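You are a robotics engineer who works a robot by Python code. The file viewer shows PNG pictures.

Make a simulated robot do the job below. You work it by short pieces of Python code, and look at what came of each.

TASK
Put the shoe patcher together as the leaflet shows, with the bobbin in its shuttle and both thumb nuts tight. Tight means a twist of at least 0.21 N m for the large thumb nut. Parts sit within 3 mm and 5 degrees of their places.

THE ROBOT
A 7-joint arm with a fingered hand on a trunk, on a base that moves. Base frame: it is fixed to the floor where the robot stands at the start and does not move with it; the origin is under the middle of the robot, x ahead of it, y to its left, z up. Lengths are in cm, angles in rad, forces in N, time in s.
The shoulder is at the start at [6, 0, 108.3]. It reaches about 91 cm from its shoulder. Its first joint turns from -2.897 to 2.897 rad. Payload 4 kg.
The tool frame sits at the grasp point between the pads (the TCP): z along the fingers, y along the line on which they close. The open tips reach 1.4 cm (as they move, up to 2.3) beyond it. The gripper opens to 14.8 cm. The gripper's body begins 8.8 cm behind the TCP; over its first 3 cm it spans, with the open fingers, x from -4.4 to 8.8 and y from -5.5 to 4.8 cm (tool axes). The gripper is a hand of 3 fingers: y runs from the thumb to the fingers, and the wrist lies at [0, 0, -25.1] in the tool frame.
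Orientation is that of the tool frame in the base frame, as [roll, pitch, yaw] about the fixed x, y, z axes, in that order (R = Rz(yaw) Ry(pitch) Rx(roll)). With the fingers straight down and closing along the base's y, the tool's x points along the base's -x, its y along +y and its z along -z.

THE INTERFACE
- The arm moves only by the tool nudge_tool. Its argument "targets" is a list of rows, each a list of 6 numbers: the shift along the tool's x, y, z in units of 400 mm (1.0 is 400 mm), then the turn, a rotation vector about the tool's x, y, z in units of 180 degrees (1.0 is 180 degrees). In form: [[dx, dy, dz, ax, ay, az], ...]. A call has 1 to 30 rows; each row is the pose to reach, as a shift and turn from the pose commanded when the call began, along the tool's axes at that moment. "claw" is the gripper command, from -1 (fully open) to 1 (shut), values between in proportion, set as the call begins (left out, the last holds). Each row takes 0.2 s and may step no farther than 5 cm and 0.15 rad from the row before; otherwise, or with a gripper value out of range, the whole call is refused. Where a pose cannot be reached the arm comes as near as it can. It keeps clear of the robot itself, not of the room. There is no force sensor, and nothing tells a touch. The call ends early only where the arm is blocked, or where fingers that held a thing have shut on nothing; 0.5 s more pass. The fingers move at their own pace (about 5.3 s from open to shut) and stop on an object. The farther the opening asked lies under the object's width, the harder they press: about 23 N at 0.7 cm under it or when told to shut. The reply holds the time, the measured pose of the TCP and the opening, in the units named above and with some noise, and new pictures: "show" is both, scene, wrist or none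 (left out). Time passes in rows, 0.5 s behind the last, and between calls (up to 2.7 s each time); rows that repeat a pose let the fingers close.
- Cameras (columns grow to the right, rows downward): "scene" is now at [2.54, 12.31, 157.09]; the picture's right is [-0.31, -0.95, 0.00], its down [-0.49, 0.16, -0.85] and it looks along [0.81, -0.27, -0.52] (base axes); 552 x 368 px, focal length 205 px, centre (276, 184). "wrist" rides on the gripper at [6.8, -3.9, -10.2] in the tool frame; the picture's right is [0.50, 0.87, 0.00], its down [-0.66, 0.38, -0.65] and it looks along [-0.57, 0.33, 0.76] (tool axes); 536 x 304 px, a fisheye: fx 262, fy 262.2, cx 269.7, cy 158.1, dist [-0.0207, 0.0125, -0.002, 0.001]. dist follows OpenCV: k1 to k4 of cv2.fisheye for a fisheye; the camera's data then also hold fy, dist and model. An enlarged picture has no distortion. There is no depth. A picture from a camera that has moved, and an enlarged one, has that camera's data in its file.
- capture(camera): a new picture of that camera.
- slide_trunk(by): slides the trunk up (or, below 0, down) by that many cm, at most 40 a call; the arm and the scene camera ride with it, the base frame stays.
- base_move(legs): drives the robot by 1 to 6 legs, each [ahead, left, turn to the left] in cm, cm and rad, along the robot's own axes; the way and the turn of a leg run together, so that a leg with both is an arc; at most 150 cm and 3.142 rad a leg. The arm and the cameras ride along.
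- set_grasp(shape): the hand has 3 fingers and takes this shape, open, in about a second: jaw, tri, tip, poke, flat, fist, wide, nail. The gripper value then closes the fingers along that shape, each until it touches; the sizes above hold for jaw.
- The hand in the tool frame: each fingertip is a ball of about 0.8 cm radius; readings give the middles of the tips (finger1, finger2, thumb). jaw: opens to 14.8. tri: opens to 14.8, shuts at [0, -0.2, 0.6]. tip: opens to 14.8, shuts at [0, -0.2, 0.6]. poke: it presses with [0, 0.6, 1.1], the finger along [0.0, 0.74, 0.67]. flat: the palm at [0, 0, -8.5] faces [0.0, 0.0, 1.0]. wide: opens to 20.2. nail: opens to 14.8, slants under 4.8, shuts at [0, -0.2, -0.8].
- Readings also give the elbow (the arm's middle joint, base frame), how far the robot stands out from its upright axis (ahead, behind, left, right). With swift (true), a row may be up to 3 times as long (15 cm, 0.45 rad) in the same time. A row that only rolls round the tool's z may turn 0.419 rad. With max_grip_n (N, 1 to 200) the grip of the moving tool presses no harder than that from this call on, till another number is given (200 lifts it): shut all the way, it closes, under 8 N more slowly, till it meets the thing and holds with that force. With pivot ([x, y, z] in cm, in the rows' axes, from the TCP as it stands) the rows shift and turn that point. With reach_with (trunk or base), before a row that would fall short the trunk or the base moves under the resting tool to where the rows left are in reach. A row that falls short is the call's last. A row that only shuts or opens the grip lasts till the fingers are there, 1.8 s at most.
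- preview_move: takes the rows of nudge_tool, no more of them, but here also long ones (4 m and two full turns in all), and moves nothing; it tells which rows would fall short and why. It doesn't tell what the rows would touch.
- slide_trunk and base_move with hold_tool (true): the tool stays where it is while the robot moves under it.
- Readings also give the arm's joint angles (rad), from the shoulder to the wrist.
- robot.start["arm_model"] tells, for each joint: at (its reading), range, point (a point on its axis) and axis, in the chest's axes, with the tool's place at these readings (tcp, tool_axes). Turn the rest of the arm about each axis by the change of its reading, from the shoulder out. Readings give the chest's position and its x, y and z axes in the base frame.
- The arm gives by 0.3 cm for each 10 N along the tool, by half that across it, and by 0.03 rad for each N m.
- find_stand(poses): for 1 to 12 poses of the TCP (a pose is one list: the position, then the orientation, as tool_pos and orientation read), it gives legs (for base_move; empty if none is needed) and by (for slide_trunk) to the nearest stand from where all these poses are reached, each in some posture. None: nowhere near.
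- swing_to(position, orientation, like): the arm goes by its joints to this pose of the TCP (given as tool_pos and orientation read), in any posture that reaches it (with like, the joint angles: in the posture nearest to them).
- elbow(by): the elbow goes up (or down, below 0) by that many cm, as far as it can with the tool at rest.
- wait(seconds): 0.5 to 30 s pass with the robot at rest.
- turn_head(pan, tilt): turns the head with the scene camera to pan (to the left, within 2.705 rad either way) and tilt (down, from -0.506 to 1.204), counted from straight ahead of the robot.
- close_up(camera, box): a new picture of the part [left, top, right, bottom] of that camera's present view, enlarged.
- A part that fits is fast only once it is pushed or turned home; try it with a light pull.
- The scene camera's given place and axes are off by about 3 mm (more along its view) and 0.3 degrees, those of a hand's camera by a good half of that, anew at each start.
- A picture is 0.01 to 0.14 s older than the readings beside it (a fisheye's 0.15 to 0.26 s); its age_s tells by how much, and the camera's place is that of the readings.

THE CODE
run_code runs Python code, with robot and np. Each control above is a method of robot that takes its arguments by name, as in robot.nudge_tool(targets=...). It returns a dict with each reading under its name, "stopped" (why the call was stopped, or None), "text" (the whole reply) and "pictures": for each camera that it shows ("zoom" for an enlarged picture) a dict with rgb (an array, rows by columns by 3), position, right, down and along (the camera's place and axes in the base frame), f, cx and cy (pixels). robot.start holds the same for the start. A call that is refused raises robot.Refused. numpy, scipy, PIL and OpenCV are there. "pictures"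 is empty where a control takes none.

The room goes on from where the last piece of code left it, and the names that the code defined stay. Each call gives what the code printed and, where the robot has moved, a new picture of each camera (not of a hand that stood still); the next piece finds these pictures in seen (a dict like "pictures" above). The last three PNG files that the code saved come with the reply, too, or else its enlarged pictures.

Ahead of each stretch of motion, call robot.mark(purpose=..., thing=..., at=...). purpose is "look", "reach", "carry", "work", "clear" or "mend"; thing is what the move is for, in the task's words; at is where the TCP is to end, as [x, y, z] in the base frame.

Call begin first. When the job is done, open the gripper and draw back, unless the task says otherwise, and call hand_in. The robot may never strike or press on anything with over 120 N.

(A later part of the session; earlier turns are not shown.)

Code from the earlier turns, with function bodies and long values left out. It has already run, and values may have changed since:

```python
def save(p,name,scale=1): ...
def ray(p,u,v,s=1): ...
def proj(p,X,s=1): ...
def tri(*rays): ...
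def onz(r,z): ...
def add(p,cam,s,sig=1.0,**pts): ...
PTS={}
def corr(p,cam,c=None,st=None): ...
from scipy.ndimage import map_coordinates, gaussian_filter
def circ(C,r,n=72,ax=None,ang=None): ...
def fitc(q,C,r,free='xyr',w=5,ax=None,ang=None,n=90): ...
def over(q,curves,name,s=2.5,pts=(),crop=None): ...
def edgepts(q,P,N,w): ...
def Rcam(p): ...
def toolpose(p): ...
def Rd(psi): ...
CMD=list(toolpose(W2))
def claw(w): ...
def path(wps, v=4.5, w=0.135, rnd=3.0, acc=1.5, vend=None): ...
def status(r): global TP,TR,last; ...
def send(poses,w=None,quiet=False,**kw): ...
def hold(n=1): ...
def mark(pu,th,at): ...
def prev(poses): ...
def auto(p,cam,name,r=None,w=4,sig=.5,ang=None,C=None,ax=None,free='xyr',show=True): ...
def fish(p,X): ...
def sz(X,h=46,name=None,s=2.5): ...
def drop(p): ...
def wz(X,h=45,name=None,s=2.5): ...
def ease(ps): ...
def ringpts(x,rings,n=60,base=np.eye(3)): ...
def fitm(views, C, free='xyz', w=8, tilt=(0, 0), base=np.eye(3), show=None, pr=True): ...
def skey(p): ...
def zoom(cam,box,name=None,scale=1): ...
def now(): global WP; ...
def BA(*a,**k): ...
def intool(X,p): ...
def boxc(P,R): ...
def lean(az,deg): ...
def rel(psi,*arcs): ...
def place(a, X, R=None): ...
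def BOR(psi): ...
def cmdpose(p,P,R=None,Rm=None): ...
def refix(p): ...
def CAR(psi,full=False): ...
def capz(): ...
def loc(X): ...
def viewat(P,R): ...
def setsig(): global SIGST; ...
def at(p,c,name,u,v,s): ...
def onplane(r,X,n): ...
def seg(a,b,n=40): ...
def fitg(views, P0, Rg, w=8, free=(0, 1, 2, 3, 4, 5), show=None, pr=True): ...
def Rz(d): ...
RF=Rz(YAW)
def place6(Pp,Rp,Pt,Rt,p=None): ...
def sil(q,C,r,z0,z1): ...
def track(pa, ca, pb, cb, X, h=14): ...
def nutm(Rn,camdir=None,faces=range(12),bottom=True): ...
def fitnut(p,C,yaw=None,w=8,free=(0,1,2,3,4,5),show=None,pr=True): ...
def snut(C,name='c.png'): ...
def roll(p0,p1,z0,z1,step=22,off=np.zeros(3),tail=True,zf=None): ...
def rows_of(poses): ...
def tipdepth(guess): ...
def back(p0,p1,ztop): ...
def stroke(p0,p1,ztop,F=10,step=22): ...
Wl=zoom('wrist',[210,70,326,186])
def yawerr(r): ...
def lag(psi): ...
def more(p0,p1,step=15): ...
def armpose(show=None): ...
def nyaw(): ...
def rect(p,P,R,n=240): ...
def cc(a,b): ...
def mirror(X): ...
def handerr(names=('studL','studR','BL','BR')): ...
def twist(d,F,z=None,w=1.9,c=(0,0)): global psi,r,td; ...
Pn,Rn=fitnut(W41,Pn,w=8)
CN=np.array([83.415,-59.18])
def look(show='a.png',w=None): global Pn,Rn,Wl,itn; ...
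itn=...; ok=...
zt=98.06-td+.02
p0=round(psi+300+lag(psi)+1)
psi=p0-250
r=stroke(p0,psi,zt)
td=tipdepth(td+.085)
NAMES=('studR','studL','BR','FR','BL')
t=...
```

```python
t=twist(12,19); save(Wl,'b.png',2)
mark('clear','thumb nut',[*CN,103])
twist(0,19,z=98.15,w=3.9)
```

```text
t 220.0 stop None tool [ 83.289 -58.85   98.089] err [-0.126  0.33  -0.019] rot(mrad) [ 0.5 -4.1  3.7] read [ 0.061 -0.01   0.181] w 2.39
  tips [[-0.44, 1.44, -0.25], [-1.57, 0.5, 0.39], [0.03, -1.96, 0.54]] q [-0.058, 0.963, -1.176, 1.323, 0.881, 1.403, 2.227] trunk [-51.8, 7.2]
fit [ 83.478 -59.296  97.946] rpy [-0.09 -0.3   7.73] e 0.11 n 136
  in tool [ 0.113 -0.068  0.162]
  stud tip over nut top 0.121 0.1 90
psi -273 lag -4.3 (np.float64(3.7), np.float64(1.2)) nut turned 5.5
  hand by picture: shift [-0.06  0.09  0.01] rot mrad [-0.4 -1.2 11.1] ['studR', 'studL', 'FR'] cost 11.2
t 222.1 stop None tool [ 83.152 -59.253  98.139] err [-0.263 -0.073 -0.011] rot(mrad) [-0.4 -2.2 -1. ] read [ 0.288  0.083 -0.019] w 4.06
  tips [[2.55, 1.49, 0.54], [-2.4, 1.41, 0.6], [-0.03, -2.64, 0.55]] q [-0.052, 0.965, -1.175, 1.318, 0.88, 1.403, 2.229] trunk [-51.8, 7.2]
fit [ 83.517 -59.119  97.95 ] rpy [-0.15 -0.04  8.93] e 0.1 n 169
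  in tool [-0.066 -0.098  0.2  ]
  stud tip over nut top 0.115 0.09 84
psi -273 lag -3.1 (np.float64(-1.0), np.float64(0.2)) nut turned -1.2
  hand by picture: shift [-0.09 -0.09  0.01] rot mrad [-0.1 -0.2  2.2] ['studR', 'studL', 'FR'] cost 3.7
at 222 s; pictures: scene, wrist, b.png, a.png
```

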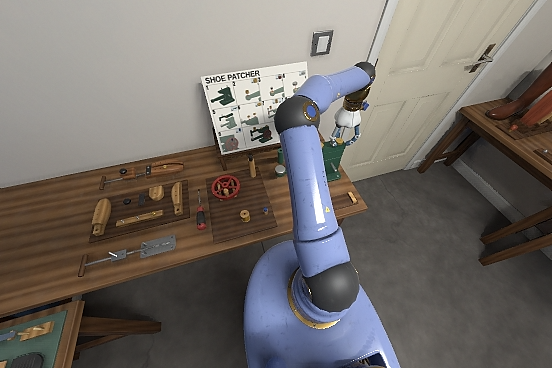

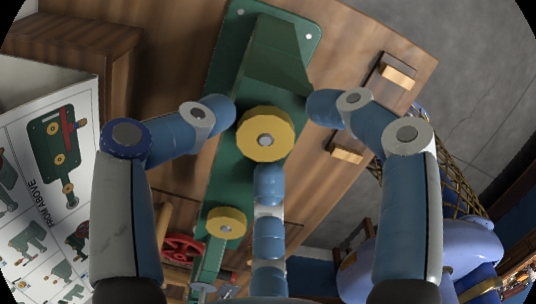

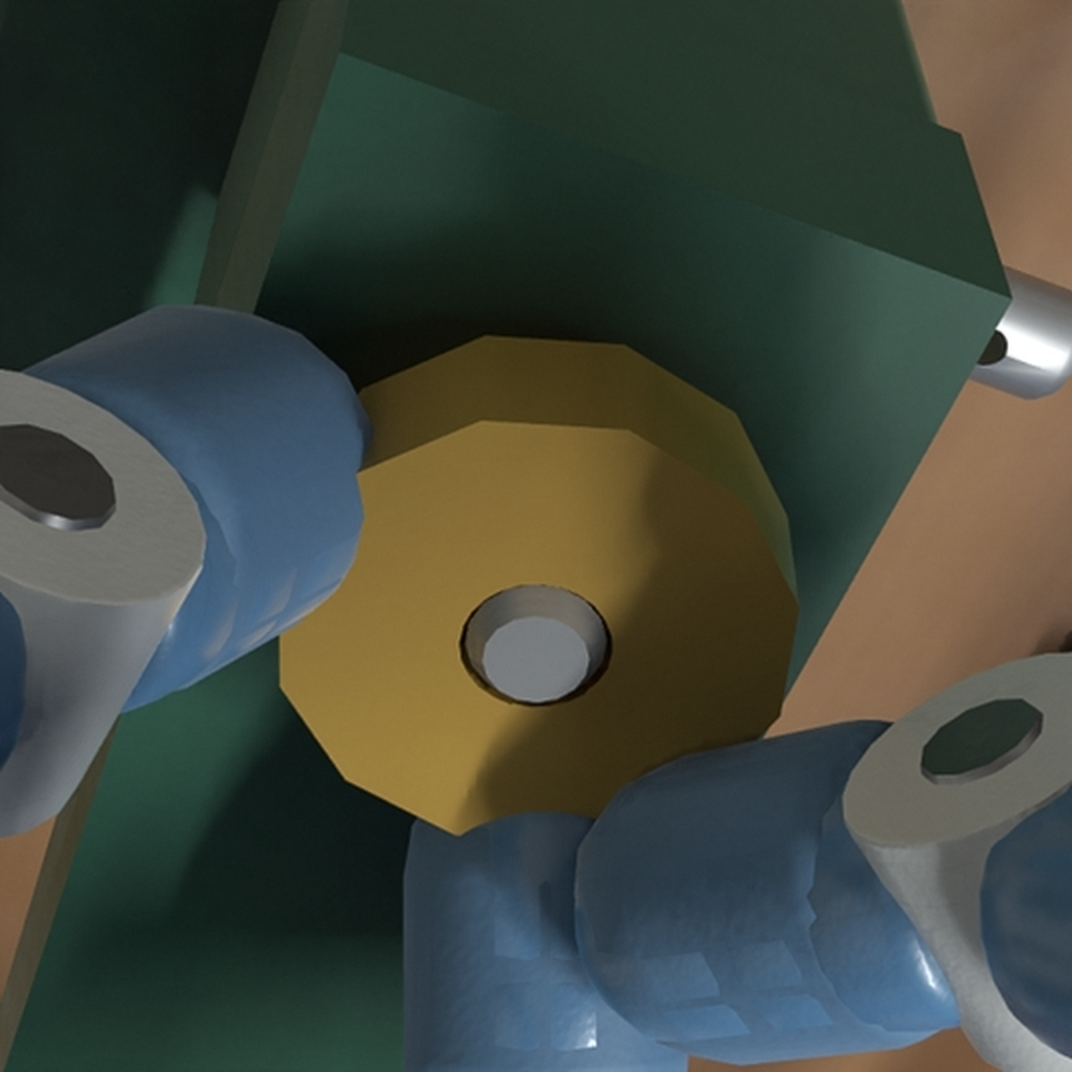

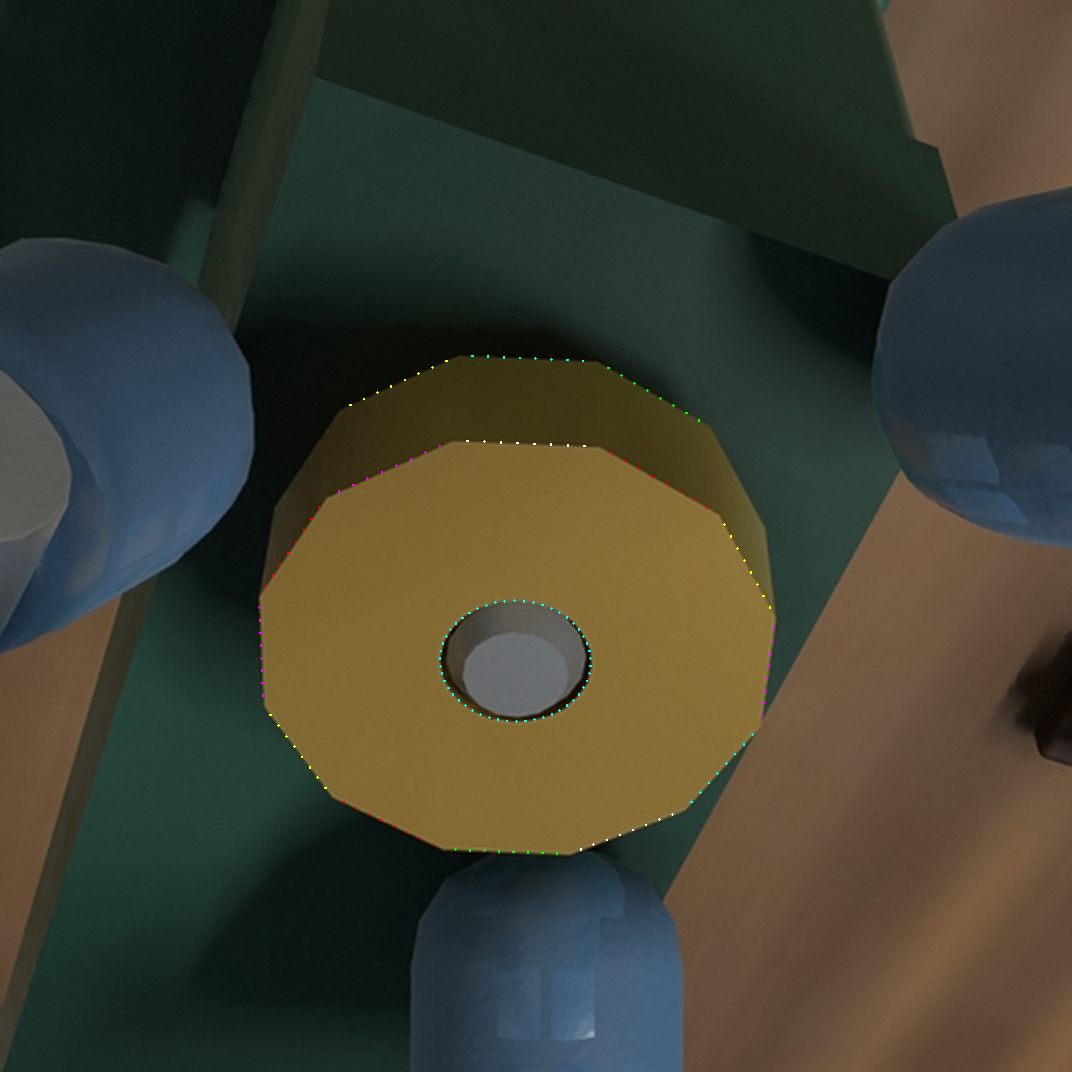

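```python
import inspect
now()
p=robot.capture(camera='scene')['pictures']['scene']; save(p,'s.png',2.5)
import os; print([f for f in os.listdir('.') if f.endswith('.png')])
```

```text
['a.png', 'c.png', 's.png', 'b.png']
at 222 s; pictures: s.png
```

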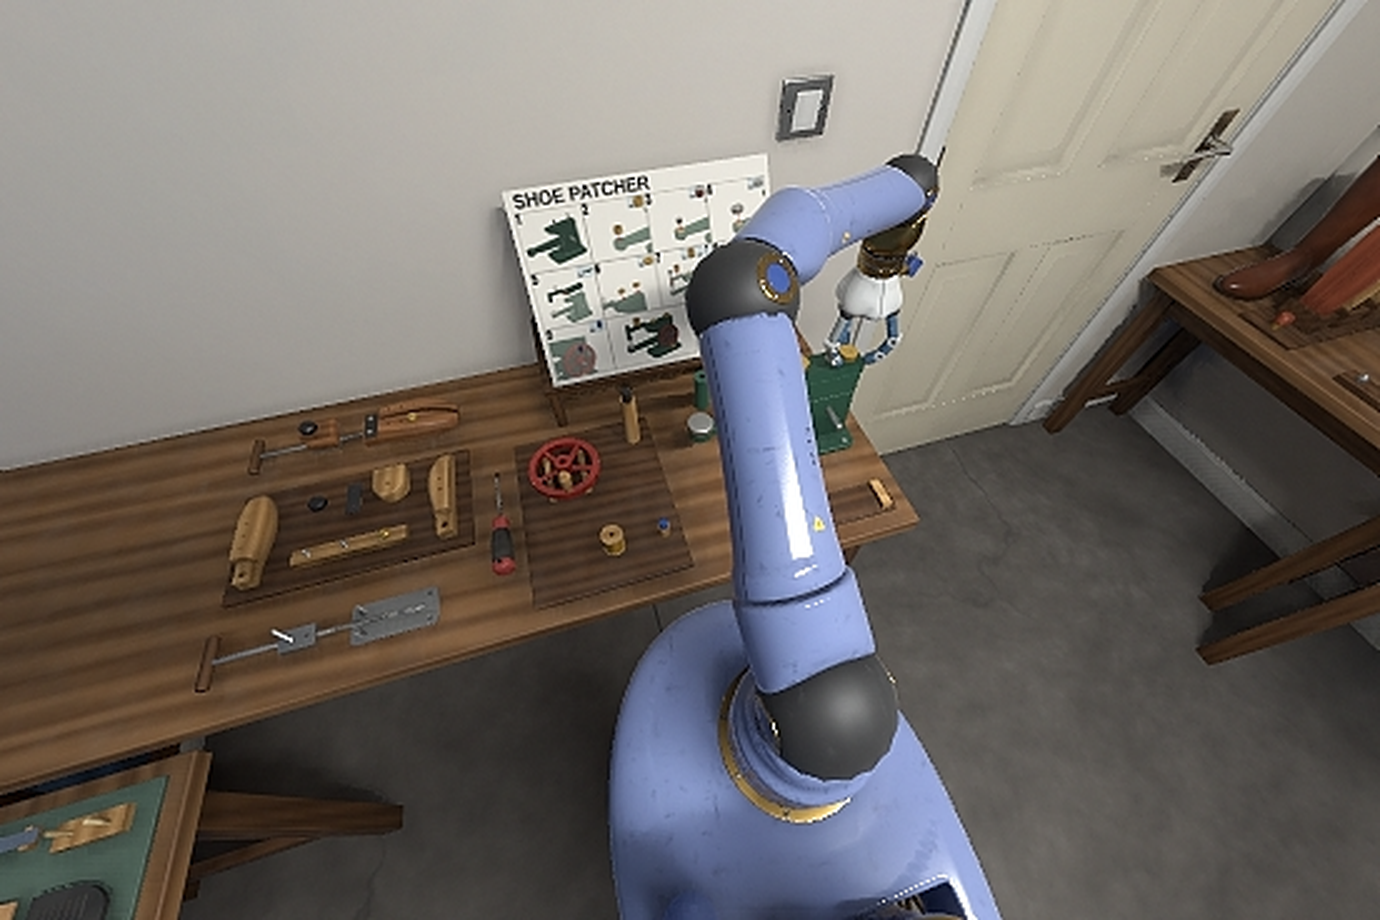

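```python
SP=np.array([66.0,-18.05,82.73])
p=sz(SP-[0,0,2],h=24,name='a.png',s=2)
p=sz([87.45,-23.58,86],h=36,name='b.png',s=2)
psS=-135
ps=path([([83.415,-59.18,103.5],Rd(-273)),([73,-46,103.5],Rd(-225)),([66.5,-22,96],Rd(-145)),([66.0,-18.05,87.5],Rd(psS))],v=4.5,w=.14,rnd=3)
prev(ps)
for p_,r_ in ps: print(p_.round(1),end=' ')
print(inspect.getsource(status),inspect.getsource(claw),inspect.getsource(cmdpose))
```

```text
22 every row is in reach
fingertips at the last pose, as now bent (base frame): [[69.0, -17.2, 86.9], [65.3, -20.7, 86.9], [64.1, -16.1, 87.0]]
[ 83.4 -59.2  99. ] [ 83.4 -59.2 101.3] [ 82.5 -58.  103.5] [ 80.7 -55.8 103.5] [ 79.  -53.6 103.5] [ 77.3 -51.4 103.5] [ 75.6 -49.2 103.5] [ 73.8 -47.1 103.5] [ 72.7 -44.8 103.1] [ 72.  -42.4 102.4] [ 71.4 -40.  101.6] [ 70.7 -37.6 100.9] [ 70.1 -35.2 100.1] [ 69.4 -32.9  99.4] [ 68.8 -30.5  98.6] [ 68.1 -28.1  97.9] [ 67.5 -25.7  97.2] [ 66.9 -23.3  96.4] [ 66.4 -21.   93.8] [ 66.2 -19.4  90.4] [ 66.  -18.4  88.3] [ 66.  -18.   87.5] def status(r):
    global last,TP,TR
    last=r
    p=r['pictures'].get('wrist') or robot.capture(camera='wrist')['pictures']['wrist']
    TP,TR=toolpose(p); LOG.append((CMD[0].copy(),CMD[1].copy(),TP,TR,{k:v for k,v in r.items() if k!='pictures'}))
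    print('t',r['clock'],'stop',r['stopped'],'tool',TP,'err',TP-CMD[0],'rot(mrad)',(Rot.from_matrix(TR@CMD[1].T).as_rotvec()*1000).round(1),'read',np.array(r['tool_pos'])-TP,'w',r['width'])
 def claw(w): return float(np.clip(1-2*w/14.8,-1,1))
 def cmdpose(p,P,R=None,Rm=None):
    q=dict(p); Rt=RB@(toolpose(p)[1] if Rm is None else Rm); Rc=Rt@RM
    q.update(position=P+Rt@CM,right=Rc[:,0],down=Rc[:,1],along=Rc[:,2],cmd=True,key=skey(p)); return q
at 222 s; pictures: scene, wrist, a.png, b.png
```

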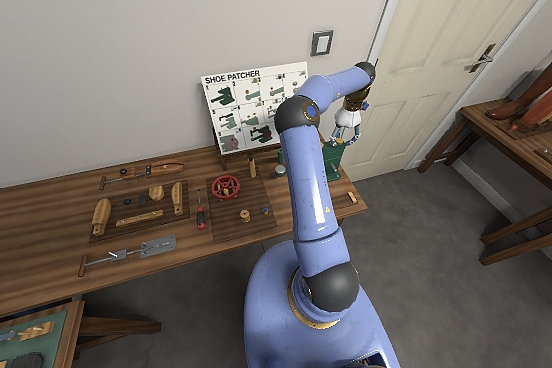

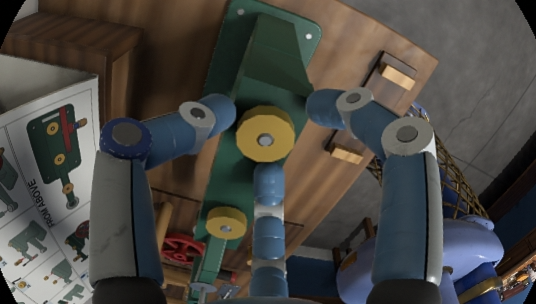

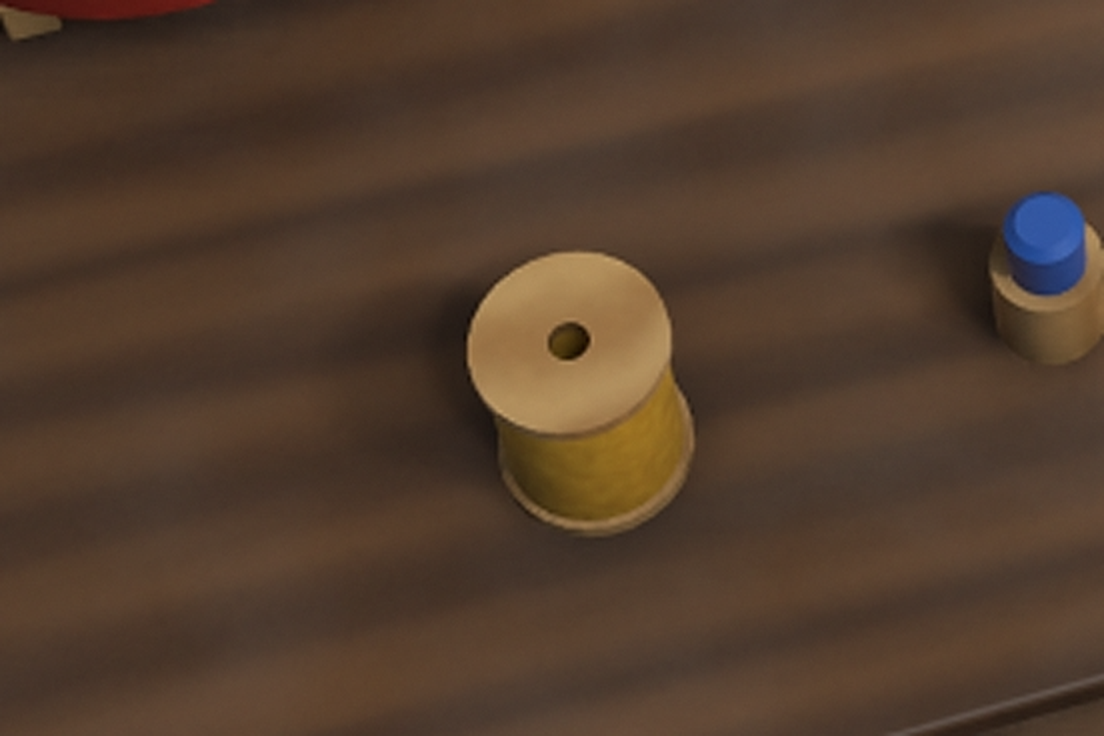

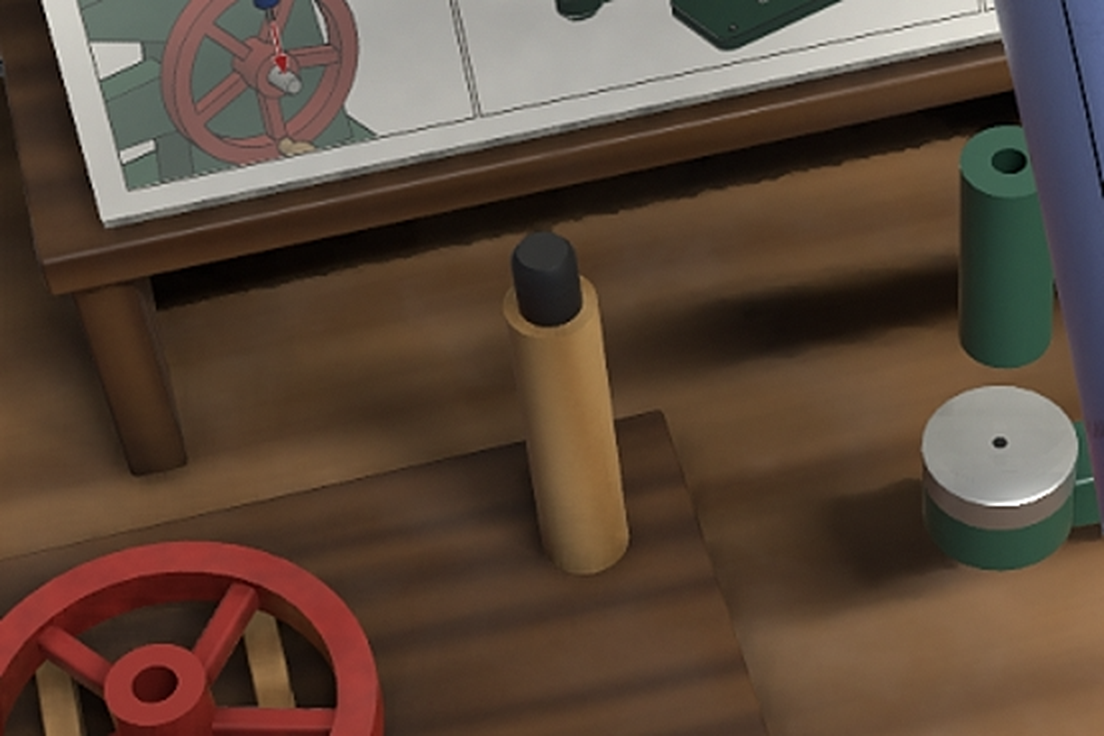

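```python
ps=ease(path([([83.415,-59.18,103.5],Rd(-273)),([73,-46,103.5],Rd(-225)),([66.5,-21,94],Rd(-145)),([66.0,-18.05,85.5],Rd(psS))],v=4.5,w=.14,rnd=3))
mark('reach','spool',[66.0,-18.05,82.3])
r=send(ps,w=5.0)
now(); pw=wz(SP-[0,0,1],h=55,name='a.png',s=1.5)
q=corr(pw,'w')
v=fitm([(q,[(0,1.7,None),(0,.347,None)])],SP,'xy',w=8,show='b.png')
```

```text
t 227.3 stop None tool [ 65.984 -18.032  85.551] err [-0.016  0.018  0.051] rot(mrad) [-2.9  4.  -2. ] read [-0.004 -0.028 -0.031] w 5.02
  tips [[2.8, 1.65, 0.61], [-2.97, 1.61, 0.63], [0.03, -3.41, 0.63]] q [-0.995, 0.557, -0.709, 2.189, 0.639, 0.614, 0.723] trunk [-51.8, 7.2]
fit [ 65.982 -18.025  82.73 ] tilt deg [0. 0.] e 0.36 n 120
at 227 s; pictures: scene, wrist, a.png, b.png
```

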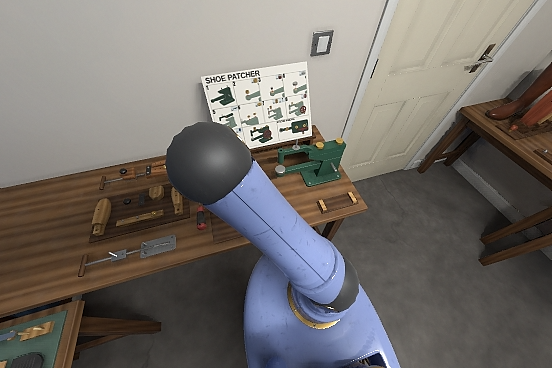

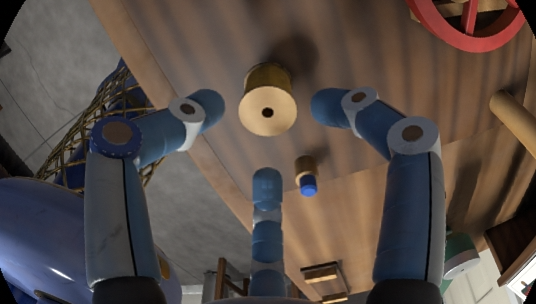

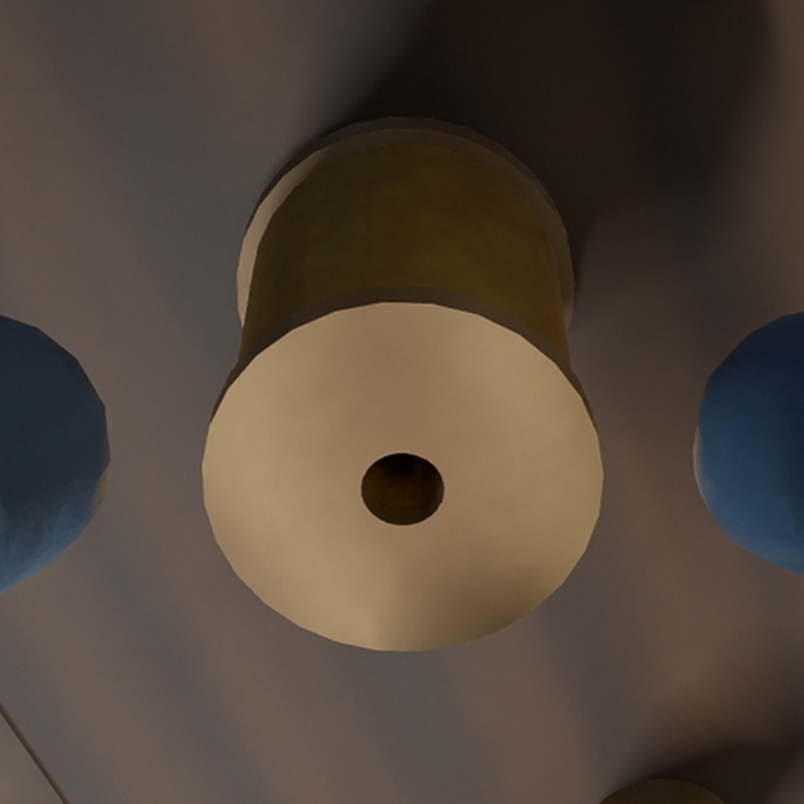

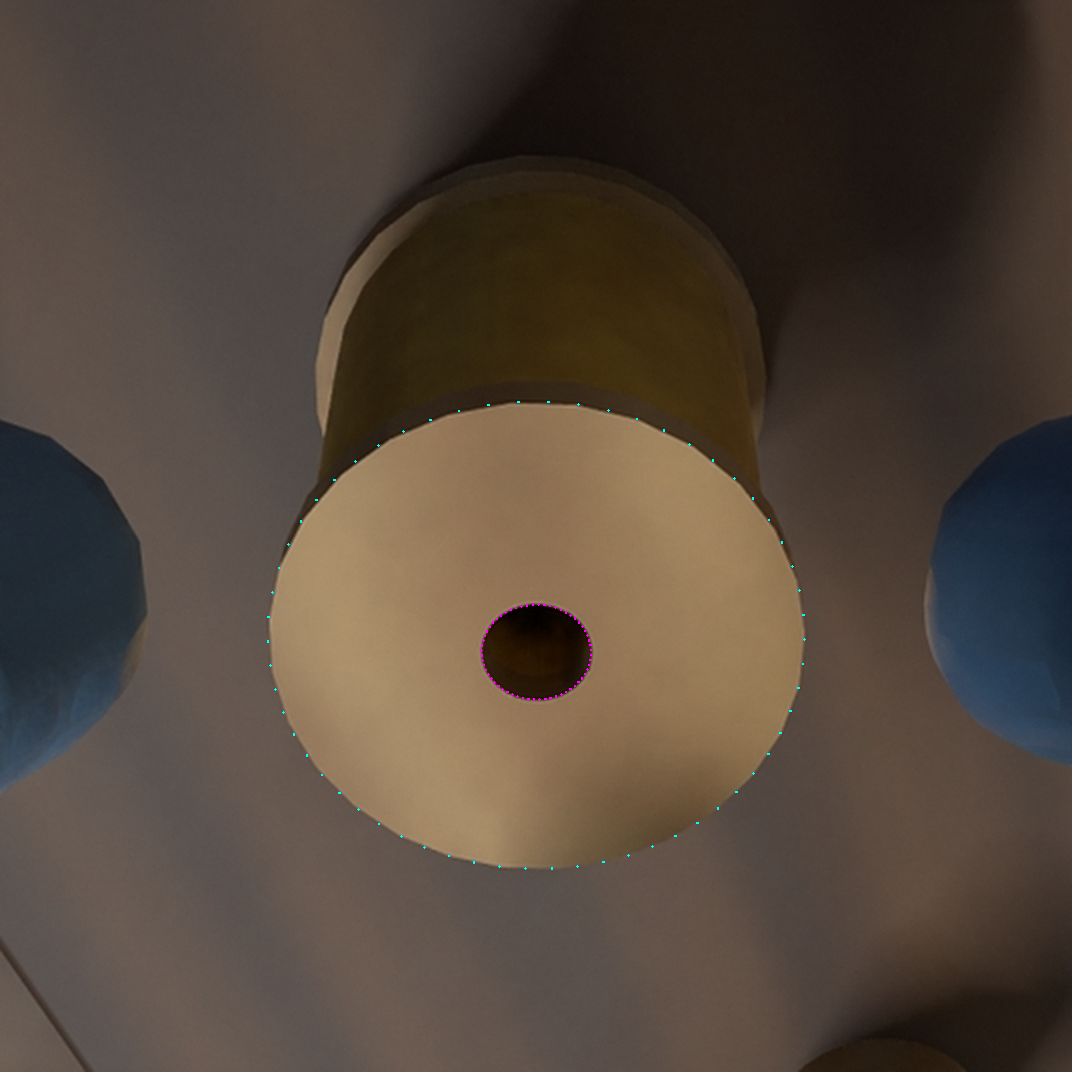

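```python
p=zoom('scene',[255,88,325,135],'a.png',2.5)
p=zoom('scene',[240,112,325,152],'b.png',2.5)
pm=sz([81.5,-46,95],h=45,name='c.png',s=2.5)
```

```text
at 227 s; pictures: a.png, b.png, c.png
```

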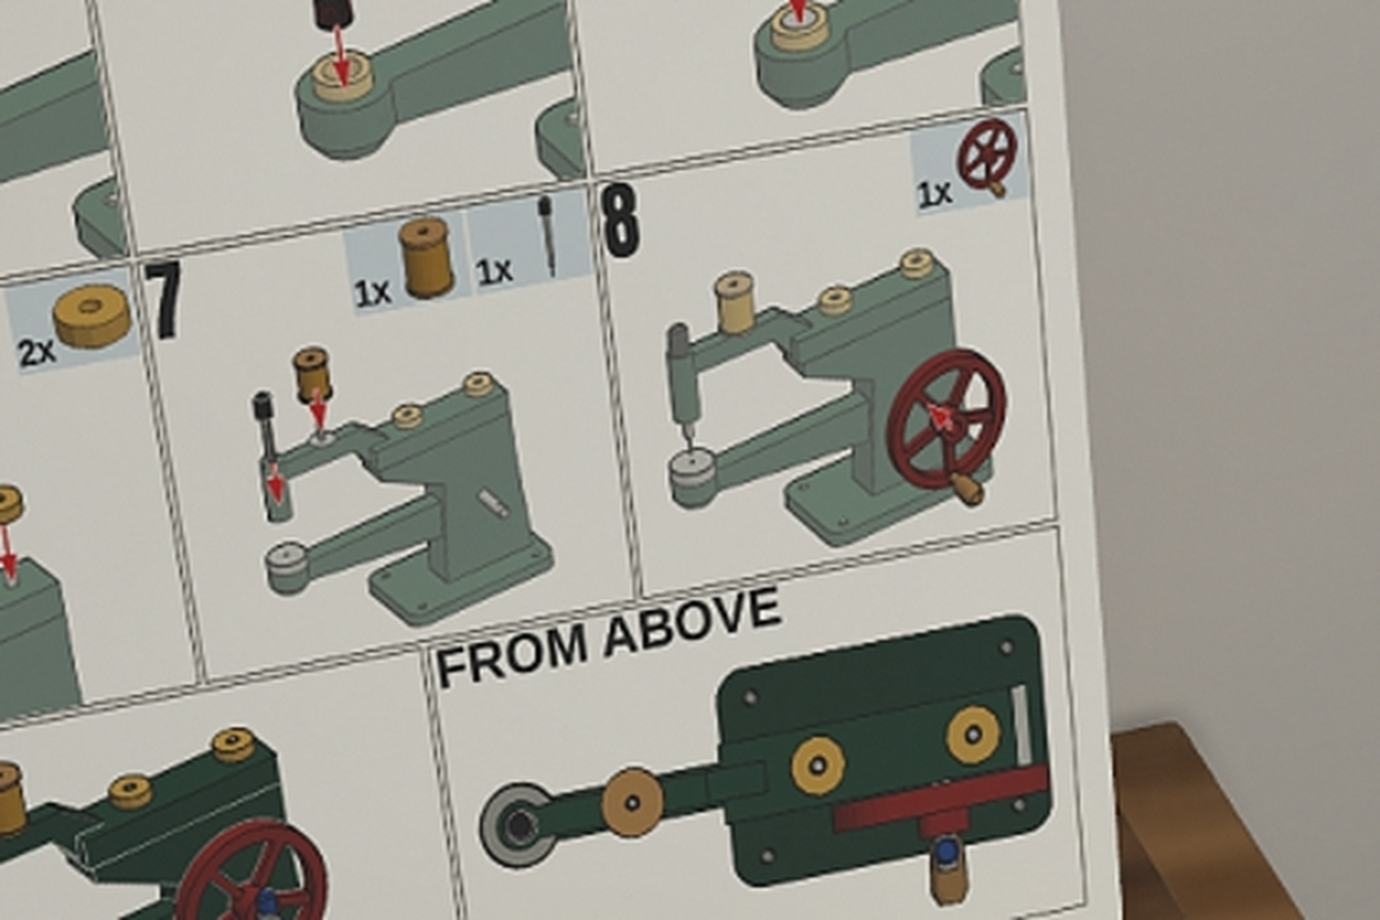

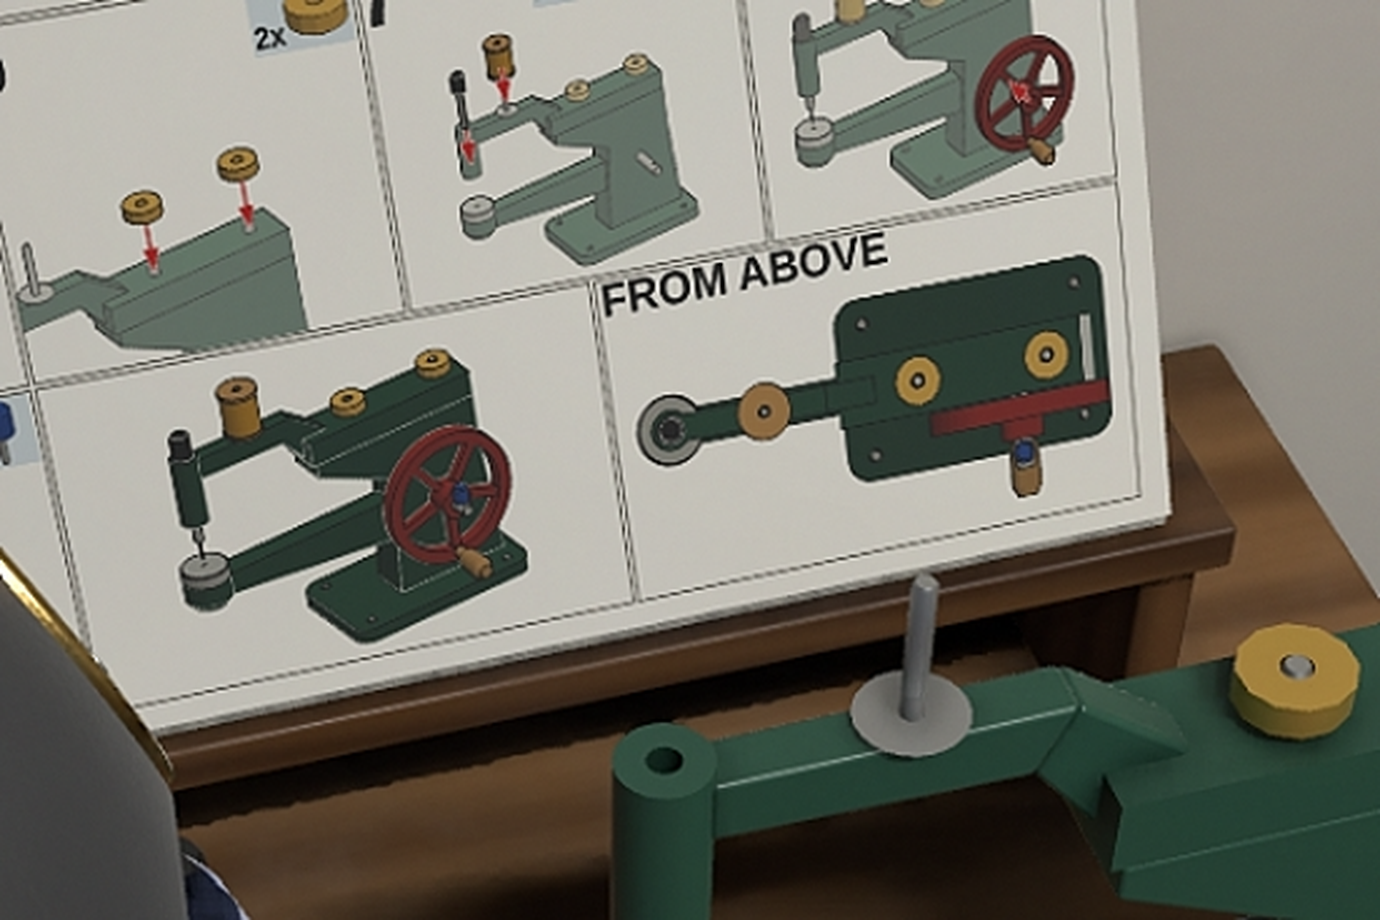

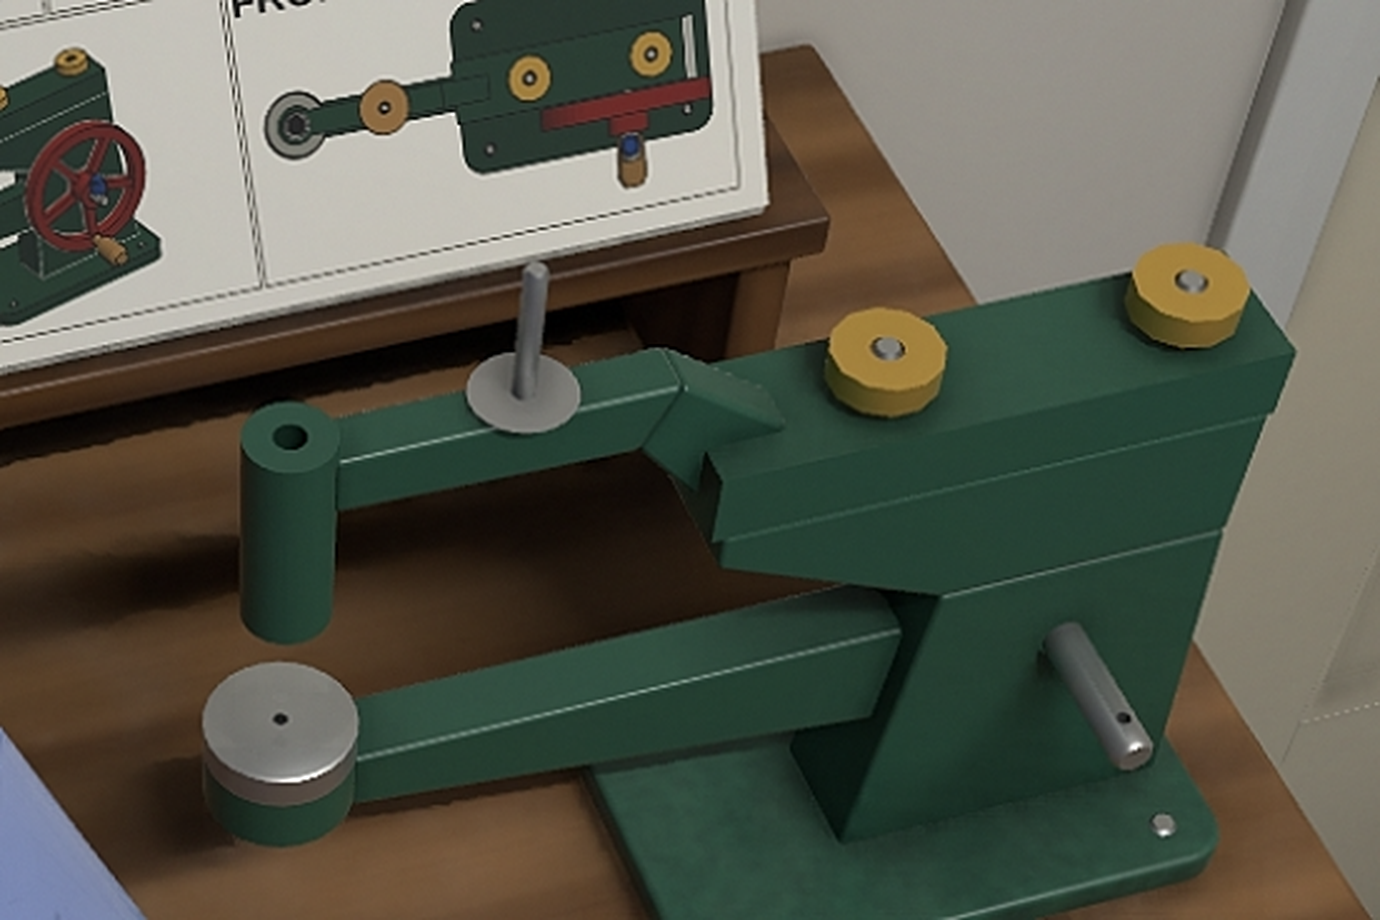

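```python
PM=pm; q=corr(pm,'s')
for n,C,r,ang in [('studL',[82.475,-50.76,97.97],1.5,None),('studR',[83.41,-59.19,97.97],1.5,None),('disc',[81.37,-40.85,99.2],1.4,(20,320)),('headhole',[80.7,-34.9,99.45],.42,None),('head',[80.7,-34.9,99.45],1.2,None),('cap',[80.62,-34.88,88.9],.19,None)]:
    print(n,fitc(q,np.array(C),r,'xyr',w=5,ang=ang))
over(q,[circ([82.475,-50.76,97.97],1.5),circ([83.41,-59.19,97.97],1.5),circ([81.37,-40.85,99.2],1.4),circ([80.7,-34.9,99.45],1.2),circ([81.37,-40.85,103.15],.2,12)],'a.png',2.5,pts=[[80.62,-34.88,88.9],[76.62,-57.98,86.95],[77.61,-57.85,87.53],[79.62,-61.84,79.37],[82.475,-50.76,98.08],[83.41,-59.19,98.09]])
```

```text
studL (array([ 82.463, -50.782,  97.97 ,   1.477]), 0.15, 90)
studR (array([ 83.408, -59.236,  97.97 ,   1.468]), 0.16, 90)
disc (array([ 81.42 , -40.926,  99.2  ,   1.403]), 0.07, 90)
headhole (array([ 80.703, -34.942,  99.45 ,   0.423]), 0.04, 90)
head (array([ 80.703, -34.943,  99.45 ,   1.2  ]), 0.07, 83)
cap (array([ 80.674, -34.88 ,  88.9  ,   0.18 ]), 0.03, 90)
at 227 s; pictures: a.png
```

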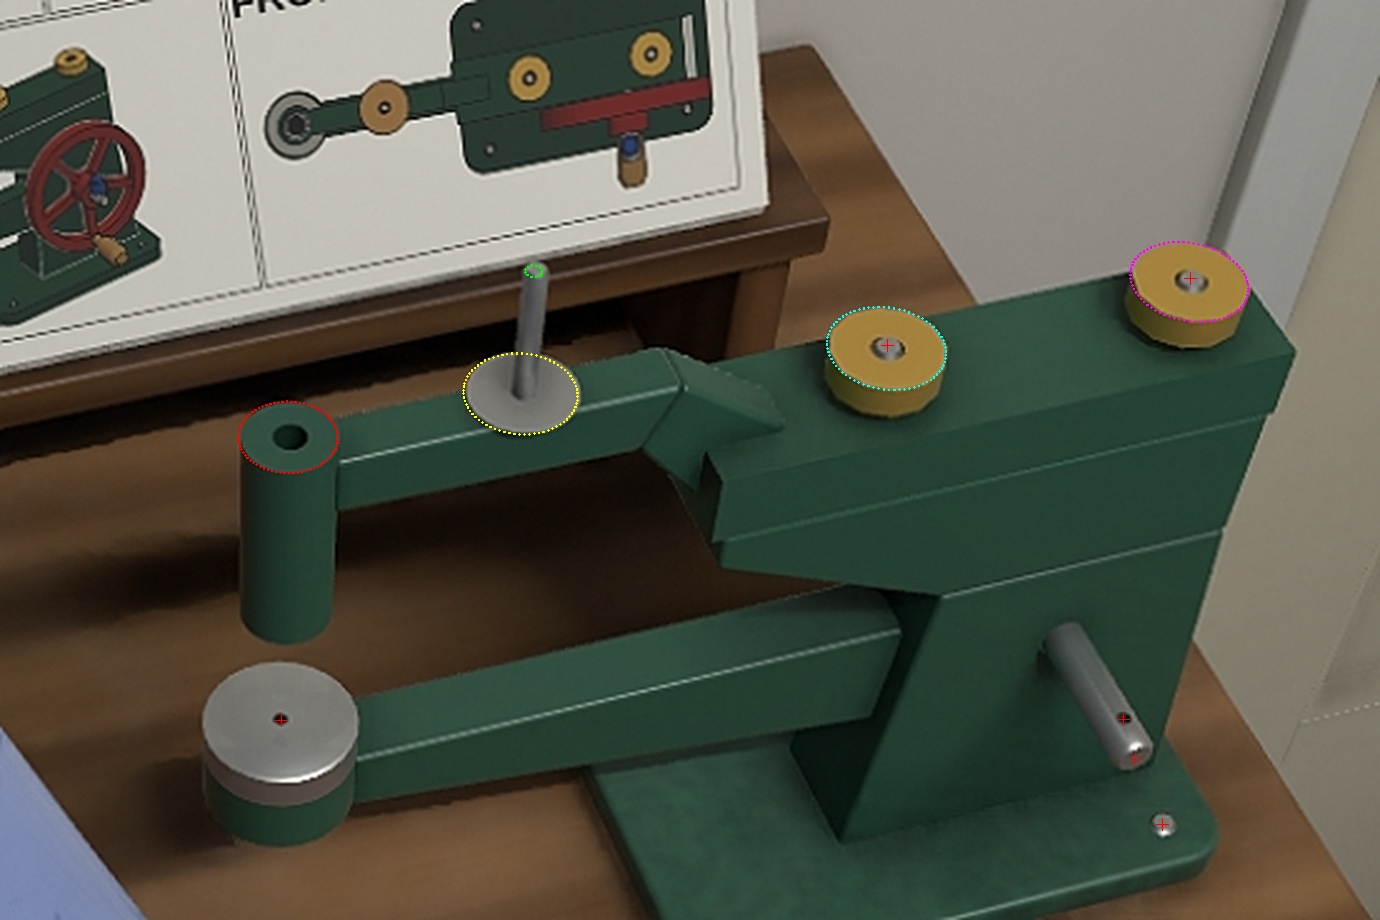

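```python
G=np.array([65.98,-18.03,82.0])
mark('reach','spool',G)
r=send(path([(G,Rd(psS))],v=2.0,acc=.8),w=4.1)
r=send(hold(2),w=2.2,max_grip_n=9)
now(); pw=zoom('wrist',[205,60,335,190],'a.png',1.3); q=corr(pw,'w')
SPR=lambda psi:[(0,1.7,rel(psi,(-40,40))[0]),(0,1.7,rel(psi,(85,150))[0]),(0,1.7,rel(psi,(-150,-85))[0]),(0,.347,None),(-4.0,1.7,rel(psi,(-45,45))[0])]
v=fitm([(q,SPR(psS))],np.array([65.98,-18.03,82.73]),'xyzab',w=8,show='b.png')
```

```text
t 228.6 stop None tool [ 65.903 -18.13   82.011] err [-0.077 -0.1    0.011] rot(mrad) [-2.7  5.2 -1.7] read [0.197 0.14  0.049] w 4.23
  tips [[2.37, 1.38, 0.56], [-2.56, 1.42, 0.56], [-0.02, -2.85, 0.6]] q [-0.913, 0.635, -0.607, 2.19, 0.731, 0.529, 0.648] trunk [-51.8, 7.2]
t 229.9 stop None tool [ 65.902 -18.135  82.018] err [-0.078 -0.105  0.018] rot(mrad) [-2.3  5.2 -1.9] read [0.198 0.145 0.052] w 2.85
  tips [[1.72, 1.01, 0.46], [-1.75, 1.04, 0.5], [-0.01, -1.87, 0.43]] q [-0.913, 0.634, -0.606, 2.192, 0.731, 0.529, 0.648] trunk [-51.8, 7.2]
fit [ 66.085 -17.954  83.016] tilt deg [-3.   0.1] e 0.24 n 222
at 230 s; pictures: scene, wrist, a.png, b.png
```

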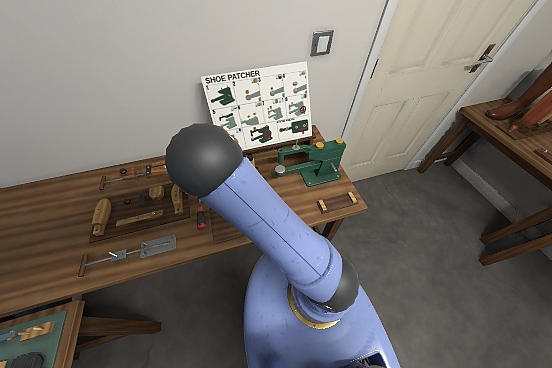

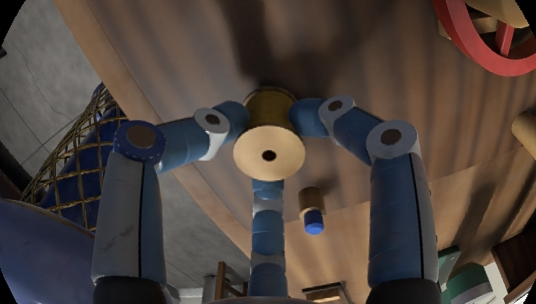

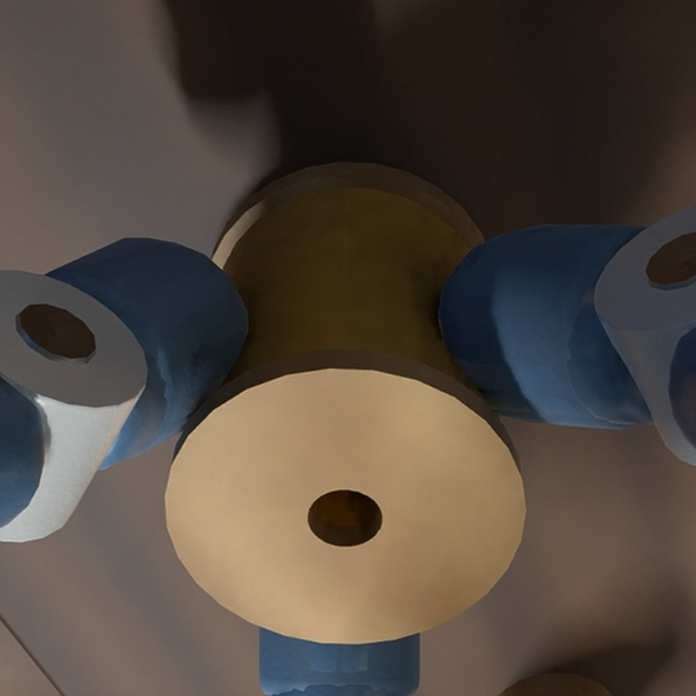

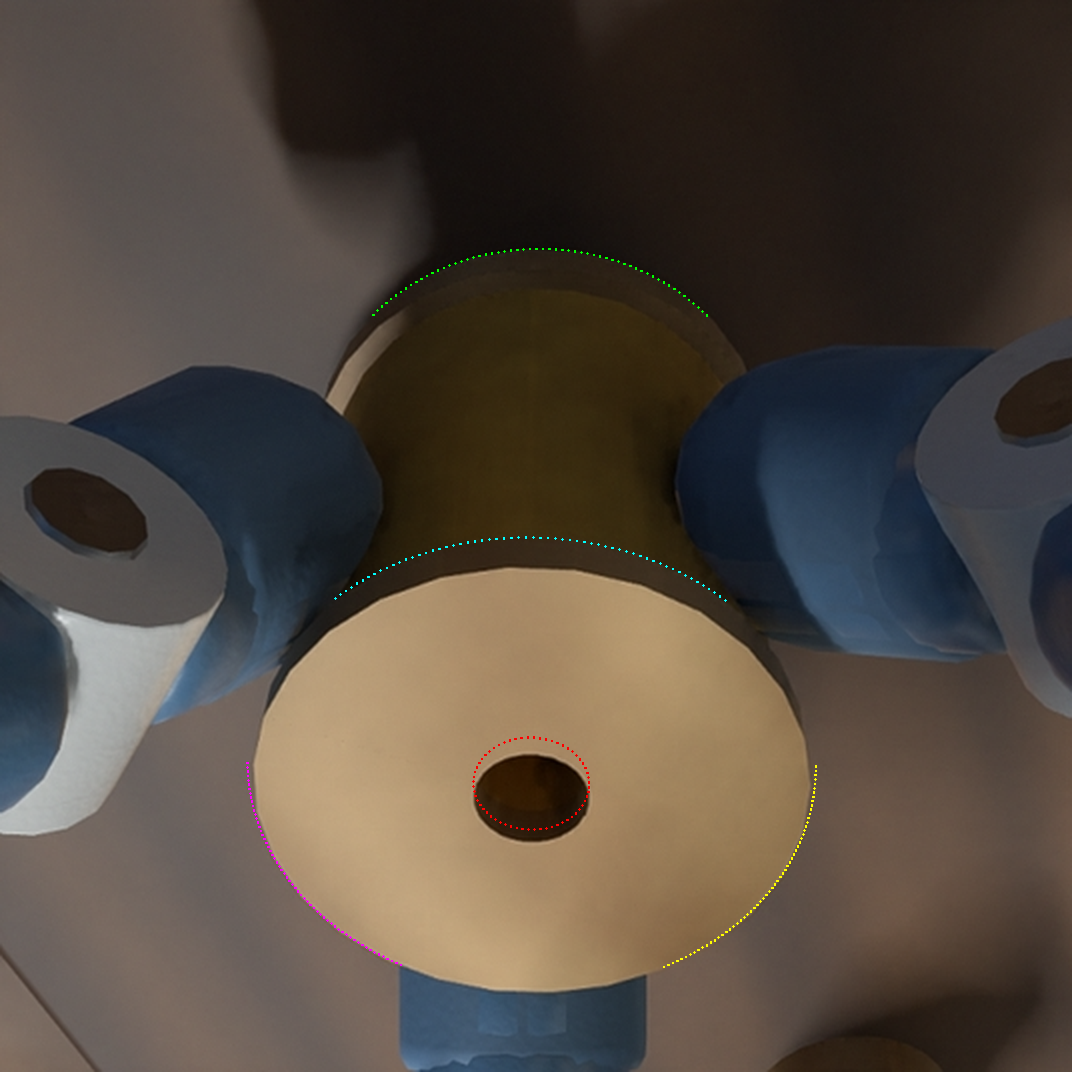

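```python
c0=onz(ray(q,531,797,2),82.73); print(c0)
v=fitm([(q,[(0,1.69,None),(0,.345,None)])],c0,'xyzab',w=6)
SPR=lambda psi:[(0,1.69,None),(0,.345,None),(-4.0,1.69,rel(psi,(-55,55))[0])]
v=fitm([(q,SPR(psS))],v[:3],'xyzab',w=6,tilt=v[3:],show='b.png')
```

```text
[ 65.989 -18.28   82.73 ]
fit [ 66.03  -18.143  82.917] tilt deg [-0.3 -0.7] e 0.31 n 120
fit [ 66.029 -18.146  82.913] tilt deg [-0.3 -0.7] e 0.26 n 173
at 230 s; pictures: b.png
```

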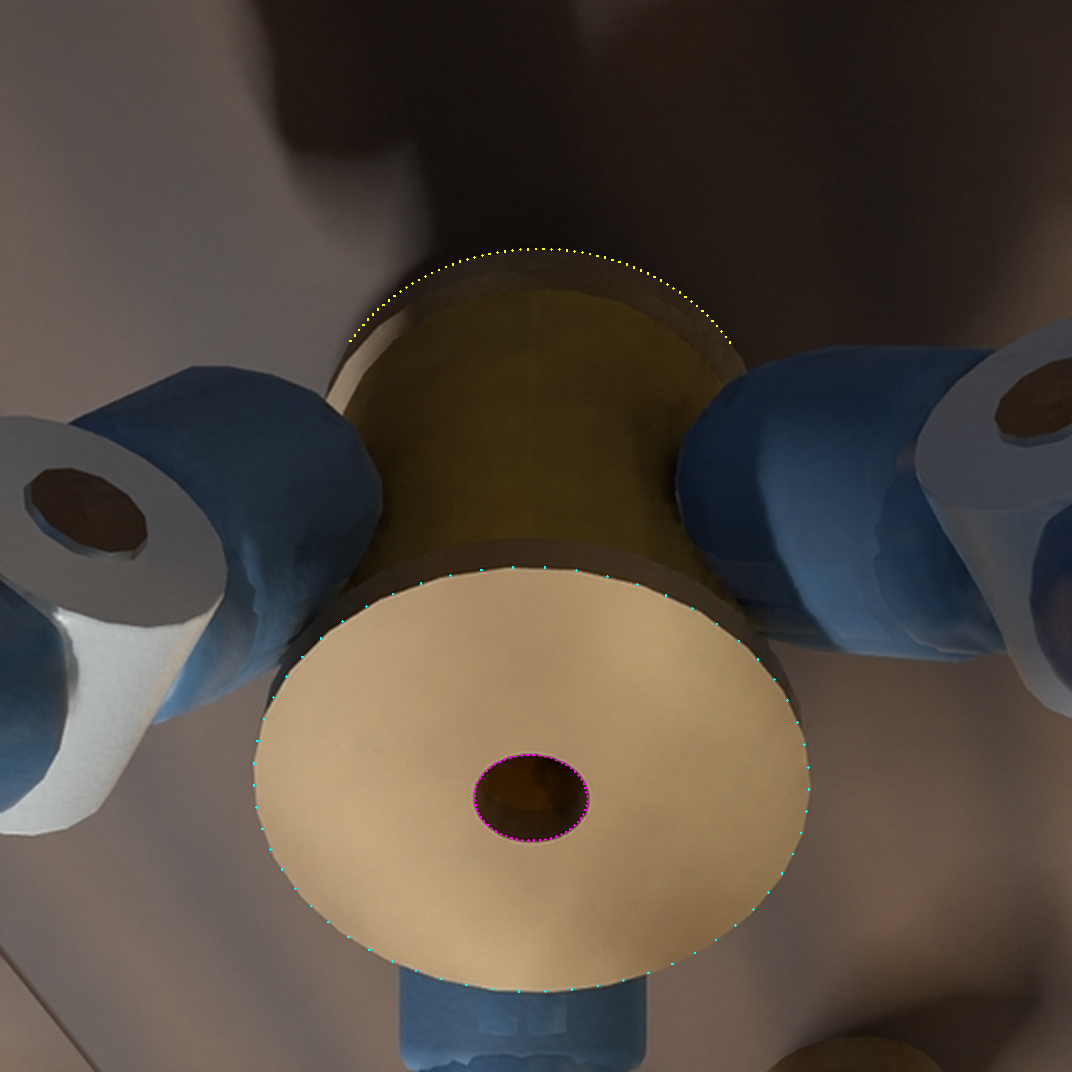

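```python
SPIN=np.array([81.38,-40.90,103.15])
Pt,Rt=place(v,SPIN+[0,0,4.8]); print(Pt)
ps=ease(path([(CMD[0]+[0,0,4],None),([72,-29,103],Rt),(Pt+[-1.5,1.8,1.5],Rt),(Pt,Rt)],v=4.5,rnd=4))
for p_,r_ in ps: print(p_.round(1),end=' ')
prev(ps)
mark('carry','spool',Pt-[0,0,4.75])
r=send(ps)
now(); pw=zoom('wrist',[205,50,335,190],'a.png',1.3); q=corr(pw,'w')
v=fitm([(q,SPR(psS))],SPIN+[0,0,4.8],'xyzab',w=8)
over(q,ringpts(v,SPR(psS))+[circ([*SPIN[:2],99.2],1.4)],'b.png',2)
p2=sz(SPIN,h=30,name='c.png',s=2)
```

```text
[ 81.319 -40.779 107.038]
[ 66.  -18.   82.9] [ 66.1 -18.2  85.2] [ 66.9 -19.7  88.6] [ 68.2 -22.   92.2] [ 69.5 -24.4  95.8] [ 70.7 -26.7  99.4] [ 72.2 -29.2 102.8] [ 74.6 -32.4 104.9] [ 77.2 -35.6 106.7] [ 79.4 -38.4 108. ] [ 80.8 -40.2 107.5] [ 81.2 -40.7 107.1] [ 81.3 -40.8 107. ] [ 81.3 -40.8 107. ] 14 every row is in reach
fingertips at the last pose, as now bent (base frame): [[83.3, -40.2, 106.5], [80.8, -42.7, 106.6], [80.0, -39.4, 106.6]]
t 232.9 stop None tool [ 81.233 -40.746 106.845] err [-0.087  0.033 -0.194] rot(mrad) [ 3.   1.2 -1. ] read [0.047 0.036 0.105] w 2.85
  tips [[1.72, 1.01, 0.46], [-1.75, 1.04, 0.5], [-0.01, -1.87, 0.43]] q [-0.428, 0.538, -0.955, 1.491, 0.445, 1.358, 0.34] trunk [-51.8, 7.2]
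fit [ 81.36  -40.903 107.95 ] tilt deg [ 0.1 -0.5] e 0.24 n 180
at 233 s; pictures: scene, wrist, a.png, b.png, c.png
```

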